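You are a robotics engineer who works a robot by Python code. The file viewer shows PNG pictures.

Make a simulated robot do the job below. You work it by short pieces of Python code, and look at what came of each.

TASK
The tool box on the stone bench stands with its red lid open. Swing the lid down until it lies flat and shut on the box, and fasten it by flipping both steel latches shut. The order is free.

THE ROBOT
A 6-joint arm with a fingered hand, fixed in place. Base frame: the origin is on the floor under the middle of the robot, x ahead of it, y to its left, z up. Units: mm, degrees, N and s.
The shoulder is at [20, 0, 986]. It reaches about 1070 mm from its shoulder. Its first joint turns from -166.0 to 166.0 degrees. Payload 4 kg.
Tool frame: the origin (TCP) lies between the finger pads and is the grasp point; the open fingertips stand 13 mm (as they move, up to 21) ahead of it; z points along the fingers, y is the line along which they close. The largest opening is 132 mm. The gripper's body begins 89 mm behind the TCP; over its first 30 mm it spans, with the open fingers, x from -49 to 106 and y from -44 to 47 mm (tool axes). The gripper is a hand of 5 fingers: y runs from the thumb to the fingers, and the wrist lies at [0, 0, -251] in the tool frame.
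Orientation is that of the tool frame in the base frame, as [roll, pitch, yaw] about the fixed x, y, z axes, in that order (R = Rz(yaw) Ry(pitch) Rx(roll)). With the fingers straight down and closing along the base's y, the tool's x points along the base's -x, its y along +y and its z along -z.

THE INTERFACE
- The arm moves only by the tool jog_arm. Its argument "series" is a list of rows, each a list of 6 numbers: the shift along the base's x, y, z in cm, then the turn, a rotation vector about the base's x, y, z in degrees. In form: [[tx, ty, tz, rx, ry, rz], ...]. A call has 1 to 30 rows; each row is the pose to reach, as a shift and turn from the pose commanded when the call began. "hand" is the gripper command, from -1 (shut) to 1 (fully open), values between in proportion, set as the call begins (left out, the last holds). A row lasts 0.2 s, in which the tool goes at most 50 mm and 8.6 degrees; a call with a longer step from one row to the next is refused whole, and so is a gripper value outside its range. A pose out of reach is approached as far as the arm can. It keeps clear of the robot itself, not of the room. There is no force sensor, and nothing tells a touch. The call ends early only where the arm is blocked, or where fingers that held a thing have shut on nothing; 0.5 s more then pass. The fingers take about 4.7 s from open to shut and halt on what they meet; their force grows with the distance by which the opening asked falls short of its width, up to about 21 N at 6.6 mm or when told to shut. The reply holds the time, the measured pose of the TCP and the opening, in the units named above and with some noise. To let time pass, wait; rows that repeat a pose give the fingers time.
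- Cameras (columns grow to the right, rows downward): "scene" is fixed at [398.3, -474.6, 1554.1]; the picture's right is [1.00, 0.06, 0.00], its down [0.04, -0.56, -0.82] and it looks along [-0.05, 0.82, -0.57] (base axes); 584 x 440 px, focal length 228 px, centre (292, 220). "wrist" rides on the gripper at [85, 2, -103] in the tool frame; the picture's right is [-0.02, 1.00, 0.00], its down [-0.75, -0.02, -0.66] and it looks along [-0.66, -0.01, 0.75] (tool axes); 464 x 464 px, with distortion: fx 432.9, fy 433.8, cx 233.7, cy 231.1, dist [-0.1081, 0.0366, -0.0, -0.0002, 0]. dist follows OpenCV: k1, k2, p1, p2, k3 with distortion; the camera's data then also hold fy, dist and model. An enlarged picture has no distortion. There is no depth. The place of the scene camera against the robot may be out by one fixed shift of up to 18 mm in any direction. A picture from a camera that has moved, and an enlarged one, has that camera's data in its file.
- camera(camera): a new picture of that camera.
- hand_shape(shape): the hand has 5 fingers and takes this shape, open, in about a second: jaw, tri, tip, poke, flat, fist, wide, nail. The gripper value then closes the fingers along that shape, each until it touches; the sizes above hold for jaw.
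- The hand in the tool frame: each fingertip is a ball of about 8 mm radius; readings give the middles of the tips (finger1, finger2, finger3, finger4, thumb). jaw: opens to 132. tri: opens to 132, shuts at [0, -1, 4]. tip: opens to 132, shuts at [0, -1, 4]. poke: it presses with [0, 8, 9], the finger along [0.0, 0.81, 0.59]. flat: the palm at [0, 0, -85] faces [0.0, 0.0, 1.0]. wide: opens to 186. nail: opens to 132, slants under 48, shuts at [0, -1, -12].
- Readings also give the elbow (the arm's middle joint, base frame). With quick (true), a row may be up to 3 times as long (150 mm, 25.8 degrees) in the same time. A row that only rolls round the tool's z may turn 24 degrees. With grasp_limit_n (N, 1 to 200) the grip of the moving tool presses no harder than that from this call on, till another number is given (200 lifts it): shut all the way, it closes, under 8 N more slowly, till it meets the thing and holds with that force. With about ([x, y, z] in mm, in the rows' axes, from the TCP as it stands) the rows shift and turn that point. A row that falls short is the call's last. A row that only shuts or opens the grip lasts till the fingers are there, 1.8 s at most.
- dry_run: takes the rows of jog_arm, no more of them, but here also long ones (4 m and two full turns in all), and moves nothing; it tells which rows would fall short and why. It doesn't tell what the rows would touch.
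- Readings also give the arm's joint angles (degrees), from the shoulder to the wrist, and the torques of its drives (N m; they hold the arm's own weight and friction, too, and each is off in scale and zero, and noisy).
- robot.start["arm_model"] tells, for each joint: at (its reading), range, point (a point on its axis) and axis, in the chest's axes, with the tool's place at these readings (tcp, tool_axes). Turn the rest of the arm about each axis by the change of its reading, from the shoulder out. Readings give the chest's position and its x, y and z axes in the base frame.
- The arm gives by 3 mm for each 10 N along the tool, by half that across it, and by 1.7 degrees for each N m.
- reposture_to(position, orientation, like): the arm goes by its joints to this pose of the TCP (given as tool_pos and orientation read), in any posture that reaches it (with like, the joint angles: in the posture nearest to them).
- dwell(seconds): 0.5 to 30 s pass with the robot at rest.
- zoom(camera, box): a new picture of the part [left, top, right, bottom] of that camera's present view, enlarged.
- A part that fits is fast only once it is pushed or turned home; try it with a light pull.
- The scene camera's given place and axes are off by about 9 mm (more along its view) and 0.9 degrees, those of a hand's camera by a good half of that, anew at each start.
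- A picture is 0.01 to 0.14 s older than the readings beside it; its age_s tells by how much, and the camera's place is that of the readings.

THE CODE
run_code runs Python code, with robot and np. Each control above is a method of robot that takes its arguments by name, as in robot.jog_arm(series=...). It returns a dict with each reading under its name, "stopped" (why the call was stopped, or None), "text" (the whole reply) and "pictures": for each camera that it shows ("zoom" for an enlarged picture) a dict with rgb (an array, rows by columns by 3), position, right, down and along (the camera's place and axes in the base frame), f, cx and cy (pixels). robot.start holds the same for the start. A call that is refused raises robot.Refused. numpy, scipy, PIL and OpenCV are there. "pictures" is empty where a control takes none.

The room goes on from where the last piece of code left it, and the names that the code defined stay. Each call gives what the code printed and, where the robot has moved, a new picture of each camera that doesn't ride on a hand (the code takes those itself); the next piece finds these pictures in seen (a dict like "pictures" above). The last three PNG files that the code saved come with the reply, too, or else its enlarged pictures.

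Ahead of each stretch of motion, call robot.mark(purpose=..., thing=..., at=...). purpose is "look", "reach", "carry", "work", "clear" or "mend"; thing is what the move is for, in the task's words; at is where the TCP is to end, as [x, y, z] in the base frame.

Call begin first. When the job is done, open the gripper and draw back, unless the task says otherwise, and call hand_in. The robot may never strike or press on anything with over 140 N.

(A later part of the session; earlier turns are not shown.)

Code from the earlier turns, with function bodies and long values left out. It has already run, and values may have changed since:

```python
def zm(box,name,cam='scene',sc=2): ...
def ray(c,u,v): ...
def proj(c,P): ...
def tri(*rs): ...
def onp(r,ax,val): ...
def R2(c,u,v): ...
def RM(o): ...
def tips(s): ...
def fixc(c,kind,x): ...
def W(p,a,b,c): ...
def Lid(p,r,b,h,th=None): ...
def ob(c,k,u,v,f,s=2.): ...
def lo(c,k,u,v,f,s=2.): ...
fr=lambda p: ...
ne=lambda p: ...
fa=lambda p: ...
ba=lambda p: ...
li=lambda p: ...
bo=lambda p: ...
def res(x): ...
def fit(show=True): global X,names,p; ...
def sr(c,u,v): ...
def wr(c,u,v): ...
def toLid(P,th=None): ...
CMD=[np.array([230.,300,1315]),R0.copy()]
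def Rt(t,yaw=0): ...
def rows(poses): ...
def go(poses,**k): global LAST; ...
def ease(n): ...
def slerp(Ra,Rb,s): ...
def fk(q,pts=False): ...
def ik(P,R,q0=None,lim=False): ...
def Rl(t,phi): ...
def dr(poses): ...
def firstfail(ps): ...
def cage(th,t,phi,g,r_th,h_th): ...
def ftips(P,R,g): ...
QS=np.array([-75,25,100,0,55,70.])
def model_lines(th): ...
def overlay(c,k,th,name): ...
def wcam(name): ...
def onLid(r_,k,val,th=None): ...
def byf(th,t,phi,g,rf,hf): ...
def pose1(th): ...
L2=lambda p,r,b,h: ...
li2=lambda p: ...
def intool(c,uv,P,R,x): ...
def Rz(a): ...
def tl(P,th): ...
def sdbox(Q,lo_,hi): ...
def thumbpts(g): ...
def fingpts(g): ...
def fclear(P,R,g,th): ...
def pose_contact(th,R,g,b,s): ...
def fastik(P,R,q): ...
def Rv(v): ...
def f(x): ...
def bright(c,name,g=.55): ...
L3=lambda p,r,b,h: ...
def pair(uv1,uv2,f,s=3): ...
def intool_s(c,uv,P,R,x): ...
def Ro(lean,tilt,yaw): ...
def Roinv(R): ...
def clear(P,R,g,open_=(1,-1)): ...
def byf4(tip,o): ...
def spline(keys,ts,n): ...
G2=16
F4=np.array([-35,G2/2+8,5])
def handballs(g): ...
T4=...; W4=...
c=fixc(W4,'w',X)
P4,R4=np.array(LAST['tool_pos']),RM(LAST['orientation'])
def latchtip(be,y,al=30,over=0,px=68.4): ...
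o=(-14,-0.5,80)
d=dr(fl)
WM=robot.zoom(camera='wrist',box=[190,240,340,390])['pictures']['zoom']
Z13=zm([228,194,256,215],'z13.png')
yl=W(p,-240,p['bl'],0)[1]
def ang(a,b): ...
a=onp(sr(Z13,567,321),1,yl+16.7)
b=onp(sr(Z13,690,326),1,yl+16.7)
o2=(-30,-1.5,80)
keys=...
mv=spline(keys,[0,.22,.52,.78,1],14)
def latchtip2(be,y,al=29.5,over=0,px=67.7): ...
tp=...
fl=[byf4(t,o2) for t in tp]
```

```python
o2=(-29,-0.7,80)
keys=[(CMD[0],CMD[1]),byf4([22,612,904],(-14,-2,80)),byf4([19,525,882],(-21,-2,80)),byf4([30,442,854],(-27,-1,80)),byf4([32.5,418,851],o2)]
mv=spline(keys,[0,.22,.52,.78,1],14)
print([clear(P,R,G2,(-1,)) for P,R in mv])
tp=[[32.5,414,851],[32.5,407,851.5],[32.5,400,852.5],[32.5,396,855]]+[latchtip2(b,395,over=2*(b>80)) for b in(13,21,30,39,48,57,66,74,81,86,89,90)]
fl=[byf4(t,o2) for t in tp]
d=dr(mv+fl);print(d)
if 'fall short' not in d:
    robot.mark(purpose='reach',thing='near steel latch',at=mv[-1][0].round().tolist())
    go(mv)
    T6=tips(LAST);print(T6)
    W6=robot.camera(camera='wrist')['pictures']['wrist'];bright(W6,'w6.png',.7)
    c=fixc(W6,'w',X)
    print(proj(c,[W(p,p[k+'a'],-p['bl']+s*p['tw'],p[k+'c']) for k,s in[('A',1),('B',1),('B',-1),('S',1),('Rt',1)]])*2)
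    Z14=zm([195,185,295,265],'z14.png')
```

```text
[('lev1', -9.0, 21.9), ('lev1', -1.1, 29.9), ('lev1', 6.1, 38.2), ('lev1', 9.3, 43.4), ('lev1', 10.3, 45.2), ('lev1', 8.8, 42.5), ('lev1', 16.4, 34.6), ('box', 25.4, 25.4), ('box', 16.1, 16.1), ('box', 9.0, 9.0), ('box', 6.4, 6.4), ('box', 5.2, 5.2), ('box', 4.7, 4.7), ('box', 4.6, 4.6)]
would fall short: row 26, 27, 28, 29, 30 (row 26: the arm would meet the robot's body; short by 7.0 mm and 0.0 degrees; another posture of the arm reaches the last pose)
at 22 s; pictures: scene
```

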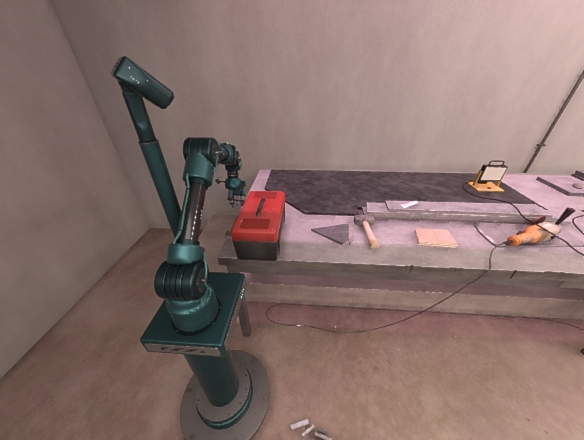

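```python
fl=[byf4(t,(-29-1.5*min(1,max(0,i-3)/6),-0.7-1.8*min(1,max(0,i-3)/6),80)) for i,t in enumerate(tp)]
d=dr(mv+fl);print(d)
if 'fall short' not in d:
    robot.mark(purpose='reach',thing='near steel latch',at=mv[-1][0].round().tolist())
    go(mv)
    T6=tips(LAST);print(T6)
    W6=robot.camera(camera='wrist')['pictures']['wrist'];bright(W6,'w6.png',.7)
    c=fixc(W6,'w',X)
    print(proj(c,[W(p,p[k+'a'],-p['bl']+s*p['tw'],p[k+'c']) for k,s in[('A',1),('B',1),('B',-1),('S',1),('Rt',1)]])*2)
    Z14=zm([195,185,295,265],'z14.png')
```

```text
every row is in reach
time_s: 25.3
tool_pos: [-3.8, 413.7, 861.2]
orientation: [-151.5, 4.3, 170.8]
finger_gap: 16.2
shape: jaw
fingertips: [[35.7, 15.3, 4.8], [12.2, 16.4, 5.0], [-12.0, 14.9, 5.2], [-34.4, 16.5, 5.0], [0.4, -18.4, 3.5]]
joint angles: [-91.6, 33.7, 0.0, 109.0, -3.5, 65.9, 14.8]
joint torques: [-0.45, -23.49, 0.17, -5.33, -0.09, 0.48, -0.02]
elbow: [13.4, 286.4, 1339.0]
joints allow a turn about the tool's z of: [150.0, -180.0]
chest position: [-0.9, 0.8, 985.8]
chest axes: [[1.0, 0.0, 0.0], [0.0, 1.0, 0.0], [0.0, 0.0, 1.0]]
stopped None err [0.9 1.5 0.7] [ 0.21 -0.11 -0.08]
[[-36.30544688 430.2656453  847.03683231]
 [-12.98188669 427.37067372 848.10016653]
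 [ 10.5735844  422.12344059 850.45310648]
 [ 32.90676014 420.02736165 851.54659364]
 [ -7.46823673 396.2213508  866.8578142 ]]
[[463.06883115 550.61979735]
 [399.95552949 664.94990926]
 [258.09110943 612.22804847]
 [453.93010864 775.13701995]
 [485.25669667 711.79079888]]
z14.png {'f': 1255.3, 'cx': 550.5, 'cy': 192.5} (440, 584, 3)
at 25 s; pictures: scene, w6.png, z14.png
```

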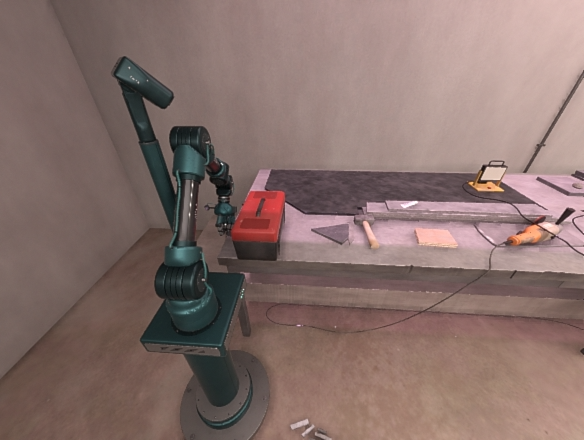

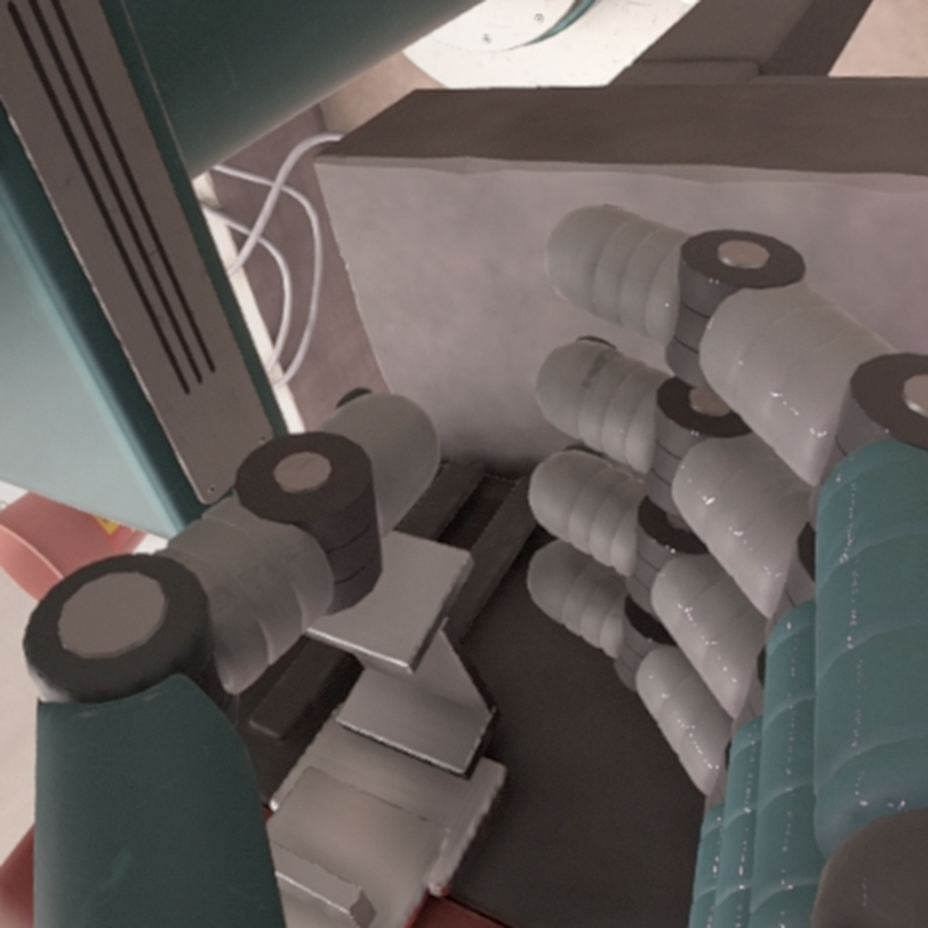

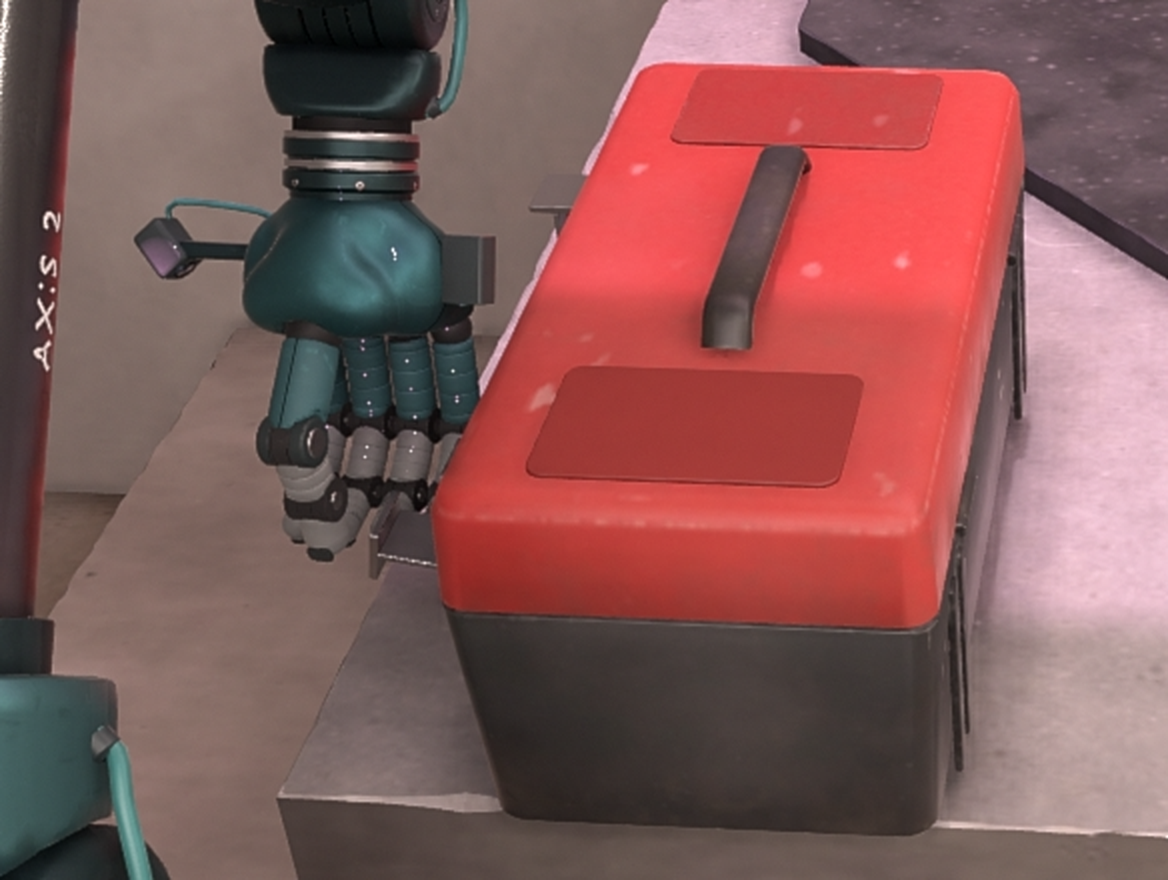

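```python
d=dr(fl);print(d)
if 'fall short' not in d:
    robot.mark(purpose='work',thing='near steel latch',at=fl[-1][0].round().tolist())
    go(fl)
    T7=tips(LAST);print(T7)
    W7=robot.camera(camera='wrist')['pictures']['wrist'];overlay(W7,'w',0,'w7o.png')
    WN=robot.zoom(camera='wrist',box=[190,240,340,390])['pictures']['zoom'];bright(WN,'wn.png',.7)
    Z15=zm([212,212,252,242],'z15.png')
```

```text
every row is in reach
time_s: 28.8
tool_pos: [7.6, 390.8, 917.6]
orientation: [-149.3, 3.2, 170.0]
finger_gap: 16.2
shape: jaw
fingertips: [[35.7, 15.3, 4.8], [12.2, 16.4, 5.0], [-12.0, 14.9, 5.2], [-34.4, 16.5, 5.0], [0.4, -18.4, 3.5]]
joint angles: [-89.1, 27.8, 0.0, 109.5, -6.7, 73.3, 15.8]
joint torques: [-0.3, -21.63, 0.39, -5.87, -0.14, 0.67, 0.01]
elbow: [24.2, 246.4, 1369.7]
joints allow a turn about the tool's z of: [150.0, -180.0]
chest position: [-0.9, 0.8, 985.8]
chest axes: [[1.0, 0.0, 0.0], [0.0, 1.0, 0.0], [0.0, 0.0, 1.0]]
stopped None err [ 0.7  0.8 -0.5] [-0.28 -0.23 -0.13]
[[-24.98758486 407.41634814 903.68718981]
 [ -1.6938493  404.16577887 904.26657132]
 [ 21.82699378 398.60506054 906.21036972]
 [ 44.14437329 396.17057517 906.81687877]
 [  3.79808403 373.59056376 923.95222319]]
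z15.png {'f': 3332.3, 'cx': 1168.0, 'cy': 117.8} (440, 584, 3)
at 29 s; pictures: scene, w7o.png, wn.png, z15.png
```

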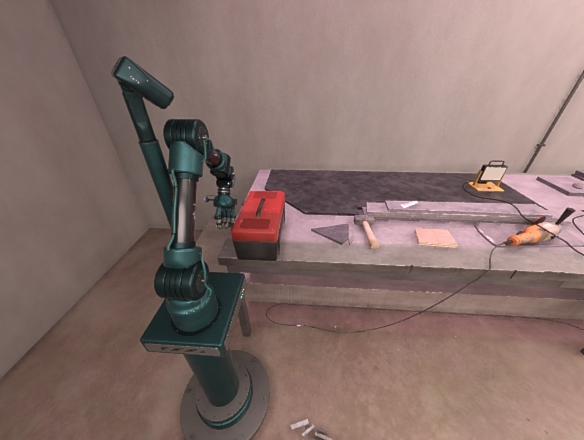

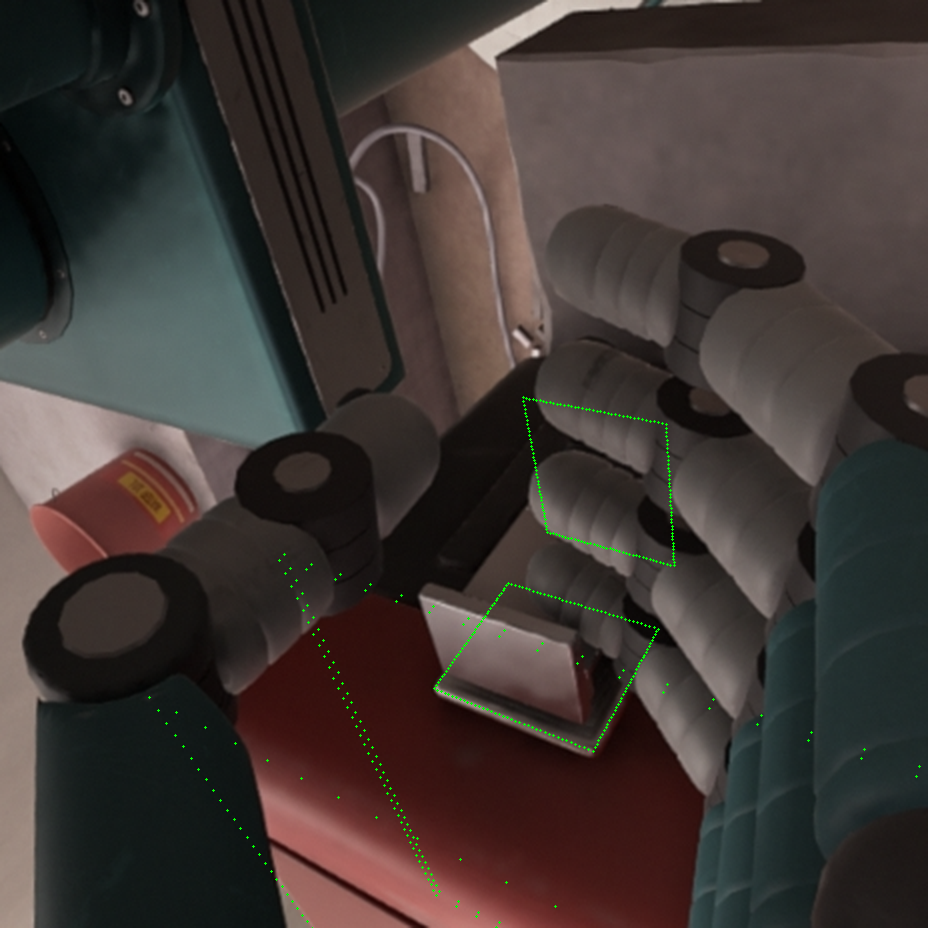

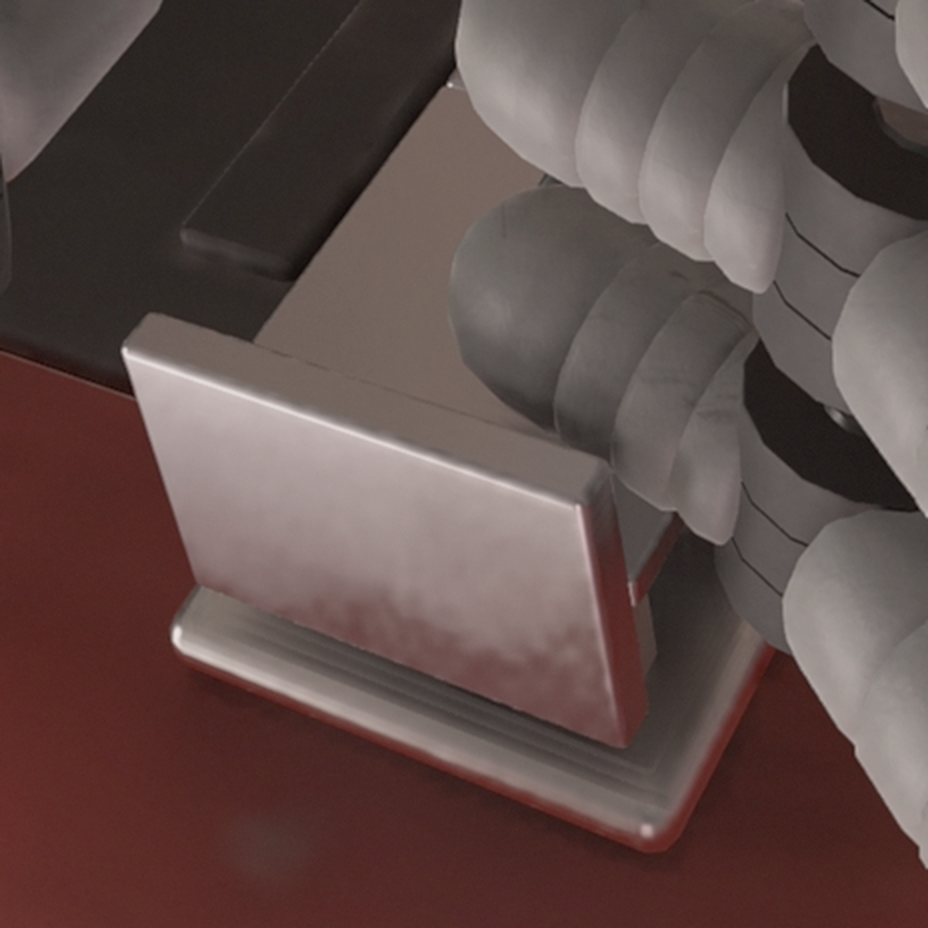

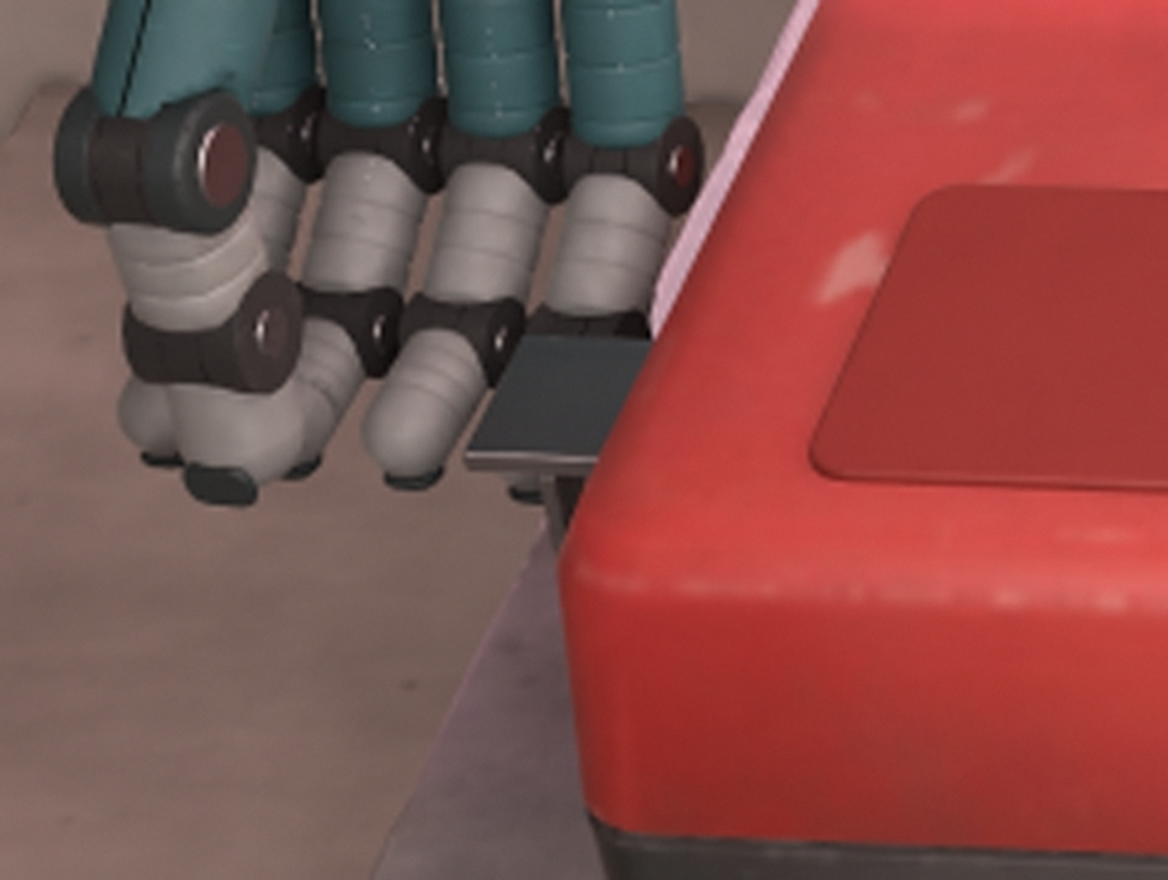

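```python
yn=W(p,-240,-p['bl'],0)[1]
a=onp(wr(WN,122,353),1,yn-16.7);b=onp(wr(WN,198,585),1,yn-16.7);a1=ang(a,b);print(a,b,a1)
a=onp(wr(WN,449,85),1,yn-16.7);b=onp(wr(WN,254,341),1,yn-16.7);print(a,b,ang(a,b))
a=onp(sr(Z15,466,453),1,yn-16.7);b=onp(sr(Z15,597,458),1,yn-16.7);a2=ang(a,b);print(a,b,a2)
keys=[(CMD[0],CMD[1]),(np.array([-3,425,923.]),Ro(-28,-3.5,80)),(np.array([8,485,985.]),Ro(-19,-3,80)),(np.array([25,520,1070.]),Ro(-13,-1.5,80))]
mv=spline(keys,[0,.28,.62,1],18)
for i,(P,R) in enumerate(mv): print(P.round(),fastik(P,R,QS).round(1),clear(P,R,G2+5.6*i,()),clear(P,R,G2+5.6*(i+2.5),()))
d=dr(mv);print(d)
if 'fall short' not in d and abs(a1)<2 and abs(a2)<2:
    robot.mark(purpose='clear',thing='tool box',at=mv[-1][0].round().tolist())
    go(mv,hand=1)
    W8=robot.camera(camera='wrist')['pictures']['wrist'];bright(W8,'w8.png',.7)
    Z16=zm([215,190,312,263],'z16.png')
    Z17=zm([212,195,272,240],'z17.png')
```

```text
[ 42.  372.3 925.1] [ 66.1 372.3 925.1] 0.0
[ 54.  372.3 883.5] [ 53.5 372.3 912.7] 91.0
[ 42.1 372.3 924.9] [ 63.7 372.3 924.7] -0.5
[  6. 392. 918.] [-89.2  27.8 109.5  -7.2  73.   16.2] ('lev-1', -12.1, 16.4) ('lev-1', -11.1, 15.9)
[  4. 397. 918.] [-89.2  28.2 108.7  -8.   73.1  16.9] ('lev-1', -9.5, 18.1) ('lev-1', -3.5, 17.6)
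[  1. 405. 918.] [-89.2  28.7 107.5  -9.   73.3  17.9] ('lev-1', 0.7, 20.3) ('lev-1', 6.6, 19.8)
[ -1. 414. 920.] [-89.2  29.1 106.1 -10.1  73.6  19. ] ('lev-1', 12.7, 22.5) ('lev-1', 18.6, 22.0)
[ -3. 425. 923.] [-89.1  29.4 104.6 -11.   73.8  19.8] ('ridge', 21.0, 23.9) ('ridge', 19.8, 23.4)
[ -4. 435. 928.] [-89.1  29.5 103.  -11.6  74.2  20.3] ('ridge', 22.8, 24.2) ('ridge', 21.5, 23.7)
[ -3. 445. 935.] [-89.   29.3 101.5 -11.9  74.5  20.5] ('ridge', 23.8, 24.0) ('ridge', 22.2, 23.5)
[ -1. 455. 944.] [-88.8  28.9  99.9 -11.9  75.   20.4] ('box', 22.7, 22.7) ('box', 22.1, 22.1)
[  1. 465. 955.] [-88.7  28.4  98.3 -11.7  75.5  20.1] ('box', 21.4, 21.4) ('box', 20.5, 20.5)
[  4. 475. 968.] [-88.5  27.7  96.6 -11.4  76.3  19.7] ('box', 20.4, 20.4) ('box', 19.2, 19.2)
[  7. 484. 983.] [-88.3  27.   94.8 -11.2  77.3  19.3] ('box', 19.4, 19.4) ('box', 17.9, 17.9)
[ 11. 492. 999.] [-88.1  26.4  92.7 -10.9  78.6  18.9] ('box', 22.1, 22.1) ('box', 19.8, 19.8)
[  14.  500. 1016.] [-87.9  25.8  90.5 -10.7  80.1  18.6] ('box', 33.0, 33.0) ('box', 30.7, 30.7)
[  18.  506. 1032.] [-87.7  25.3  88.4 -10.6  81.6  18.4] ('box', 47.1, 47.1) ('box', 45.0, 45.0)
[  21.  512. 1047.] [-87.6  24.9  86.3 -10.6  83.1  18.2] ('box', 61.0, 61.0) ('box', 59.0, 59.0)
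[  23.  516. 1059.] [-87.4  24.6  84.6 -10.7  84.3  18.2] ('box', 72.5, 72.5) ('box', 70.8, 70.8)
[  24.  519. 1067.] [-87.3  24.5  83.4 -10.8  85.2  18.2] ('box', 80.2, 80.2) ('box', 78.5, 78.5)
[  25.  520. 1070.] [-87.3  24.5  83.  -10.9  85.5  18.3] ('box', 82.6, 82.6) ('box', 81.0, 81.0)
every row is in reach
time_s: 32.7
tool_pos: [24.8, 522.1, 1071.8]
orientation: [-167.0, 0.7, 169.9]
finger_gap: 131.6
shape: jaw
fingertips: [[35.0, 73.9, 4.8], [12.3, 73.9, 5.3], [-11.7, 75.0, 5.1], [-34.5, 73.9, 4.7], [0.0, -75.3, 2.7]]
joint angles: [-86.9, 24.6, 0.0, 82.5, -12.9, 85.8, 19.9]
joint torques: [-0.17, -22.23, 0.07, -7.75, -0.18, 0.28, 0.11]
elbow: [30.4, 225.1, 1380.3]
joints allow a turn about the tool's z of: [150.0, -190.0]
chest position: [-0.9, 0.8, 985.8]
chest axes: [[1.0, 0.0, 0.0], [0.0, 1.0, 0.0], [0.0, 0.0, 1.0]]
stopped None err [-0.2  2.1  1.8] [ 0.08  0.09 -0.02]
z16.png {'f': 1374.2, 'cx': 463.6, 'cy': 180.9} (440, 584, 3)
z17.png {'f': 2221.6, 'cx': 778.7, 'cy': 244.3} (440, 584, 3)
at 33 s; pictures: scene, w8.png, z16.png, z17.png
```

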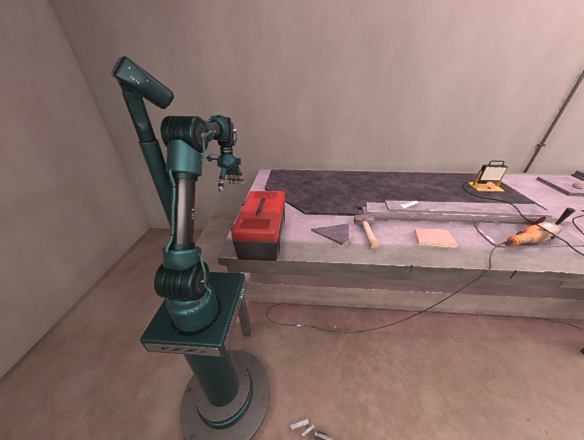

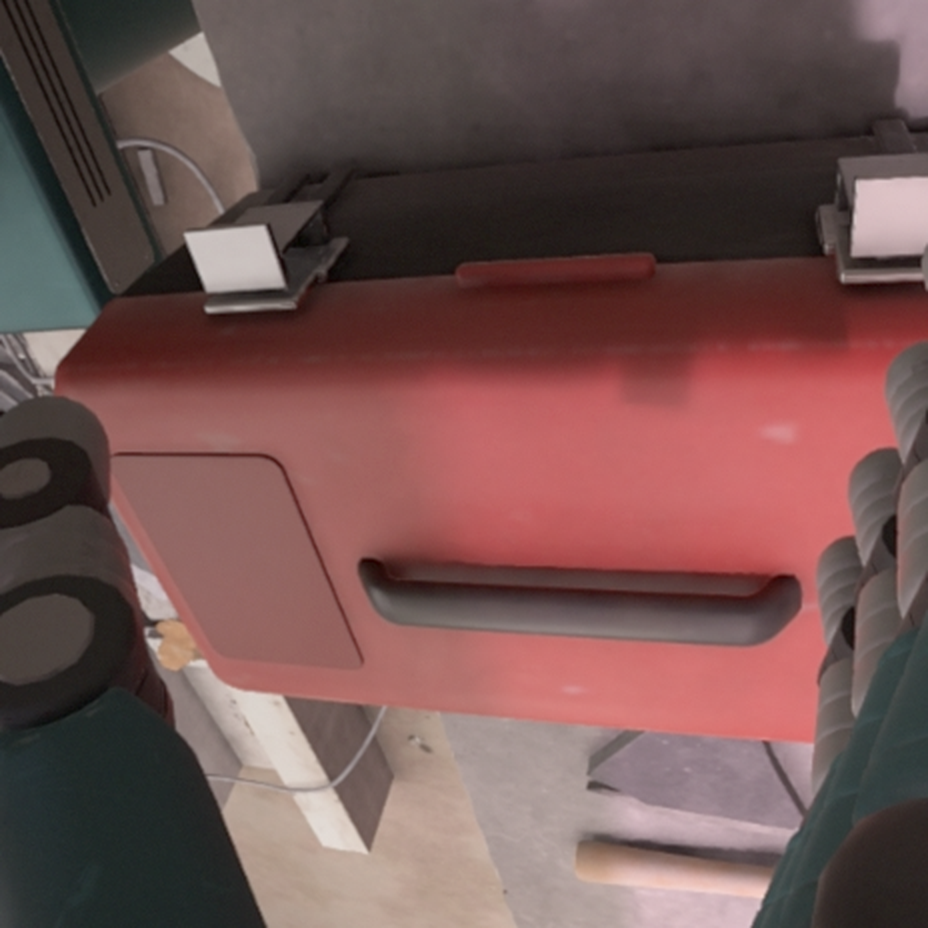

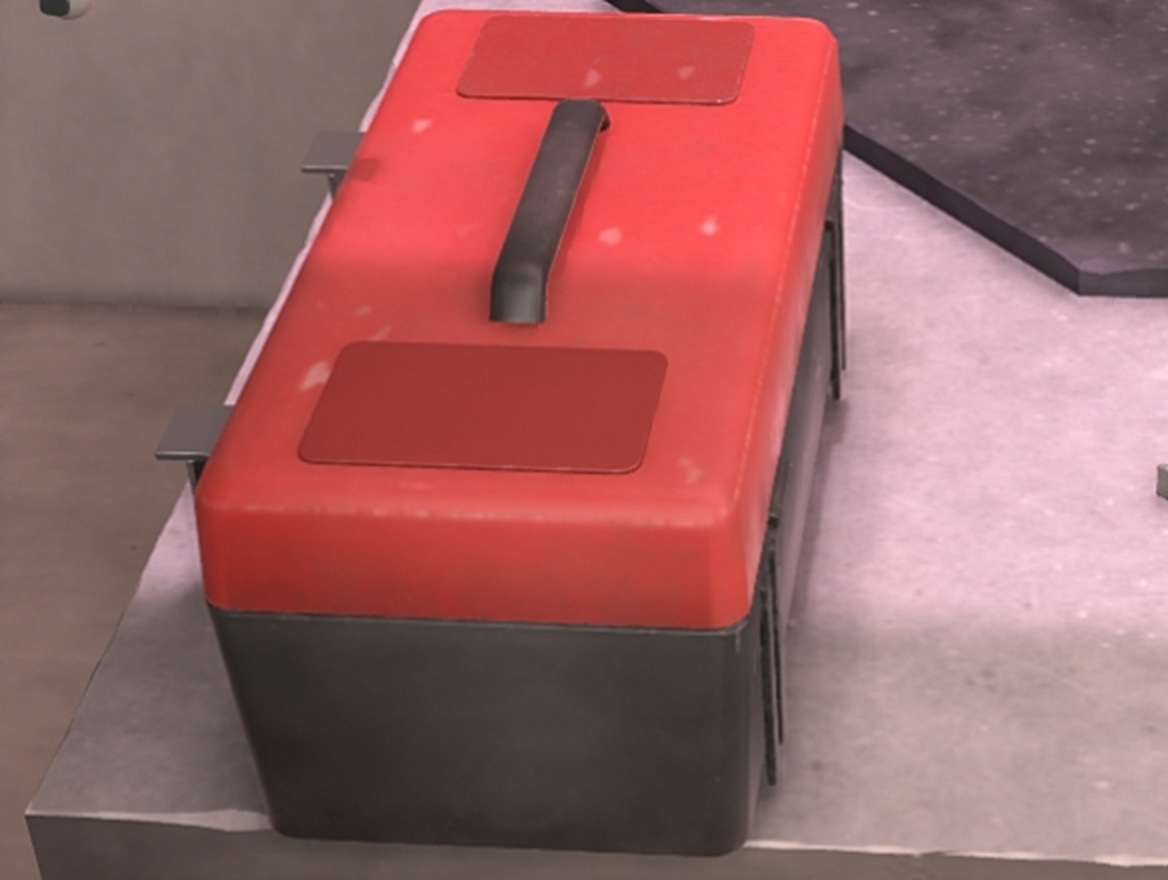

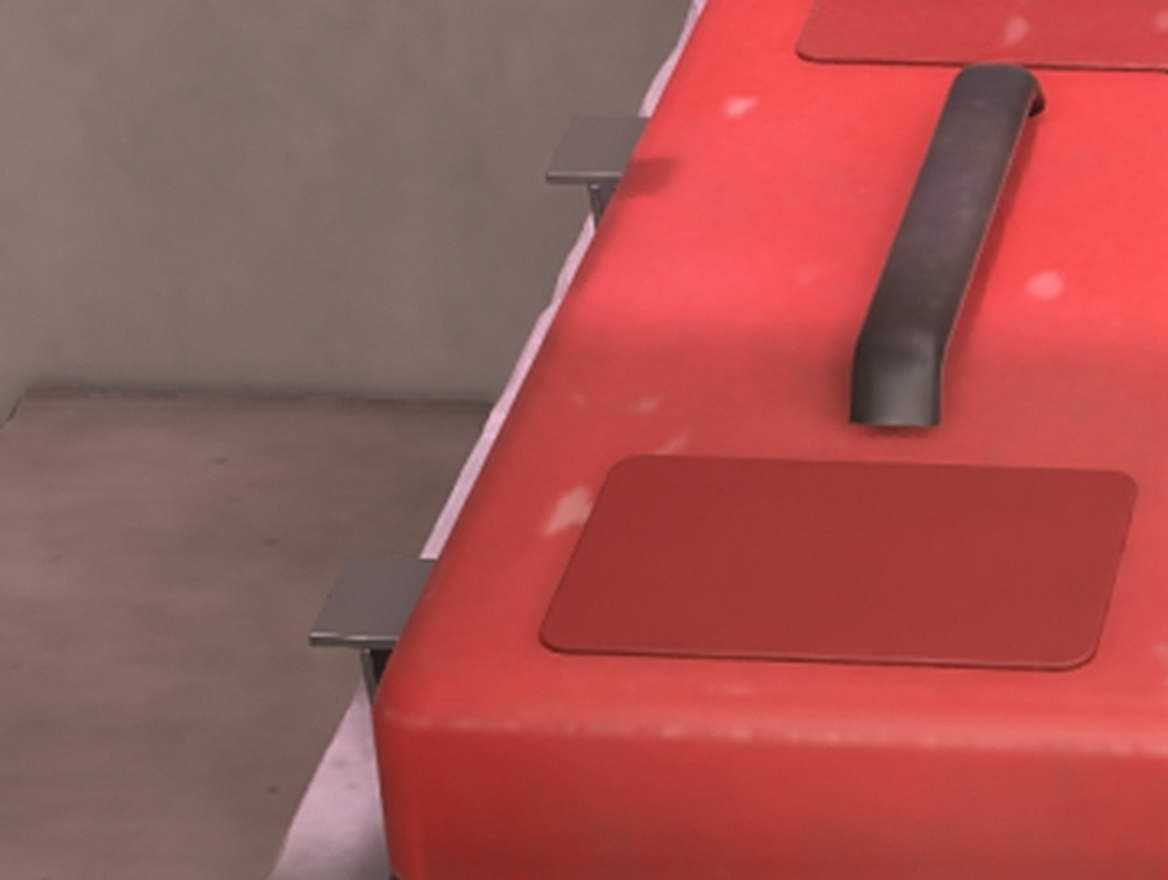

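```python
print('near',onp(sr(Z17,309,634),1,yn-16.7),'was',onp(sr(Z15,466,453),1,yn-16.7))
print('far',onp(sr(Z17,545,173),1,yl-16.7),'was',onp(sr(Z13,524,417),1,yl-16.7))
```

```text
near [ 41.7 372.3 924.7] was [ 42.1 372.3 924.9]
far [ 42.3 596.5 924.4] was [ 43.  596.5 924.4]
at 33 s; pictures: none, as the robot has not moved
```

Request:
hand_in()

```text
Handed in.
```

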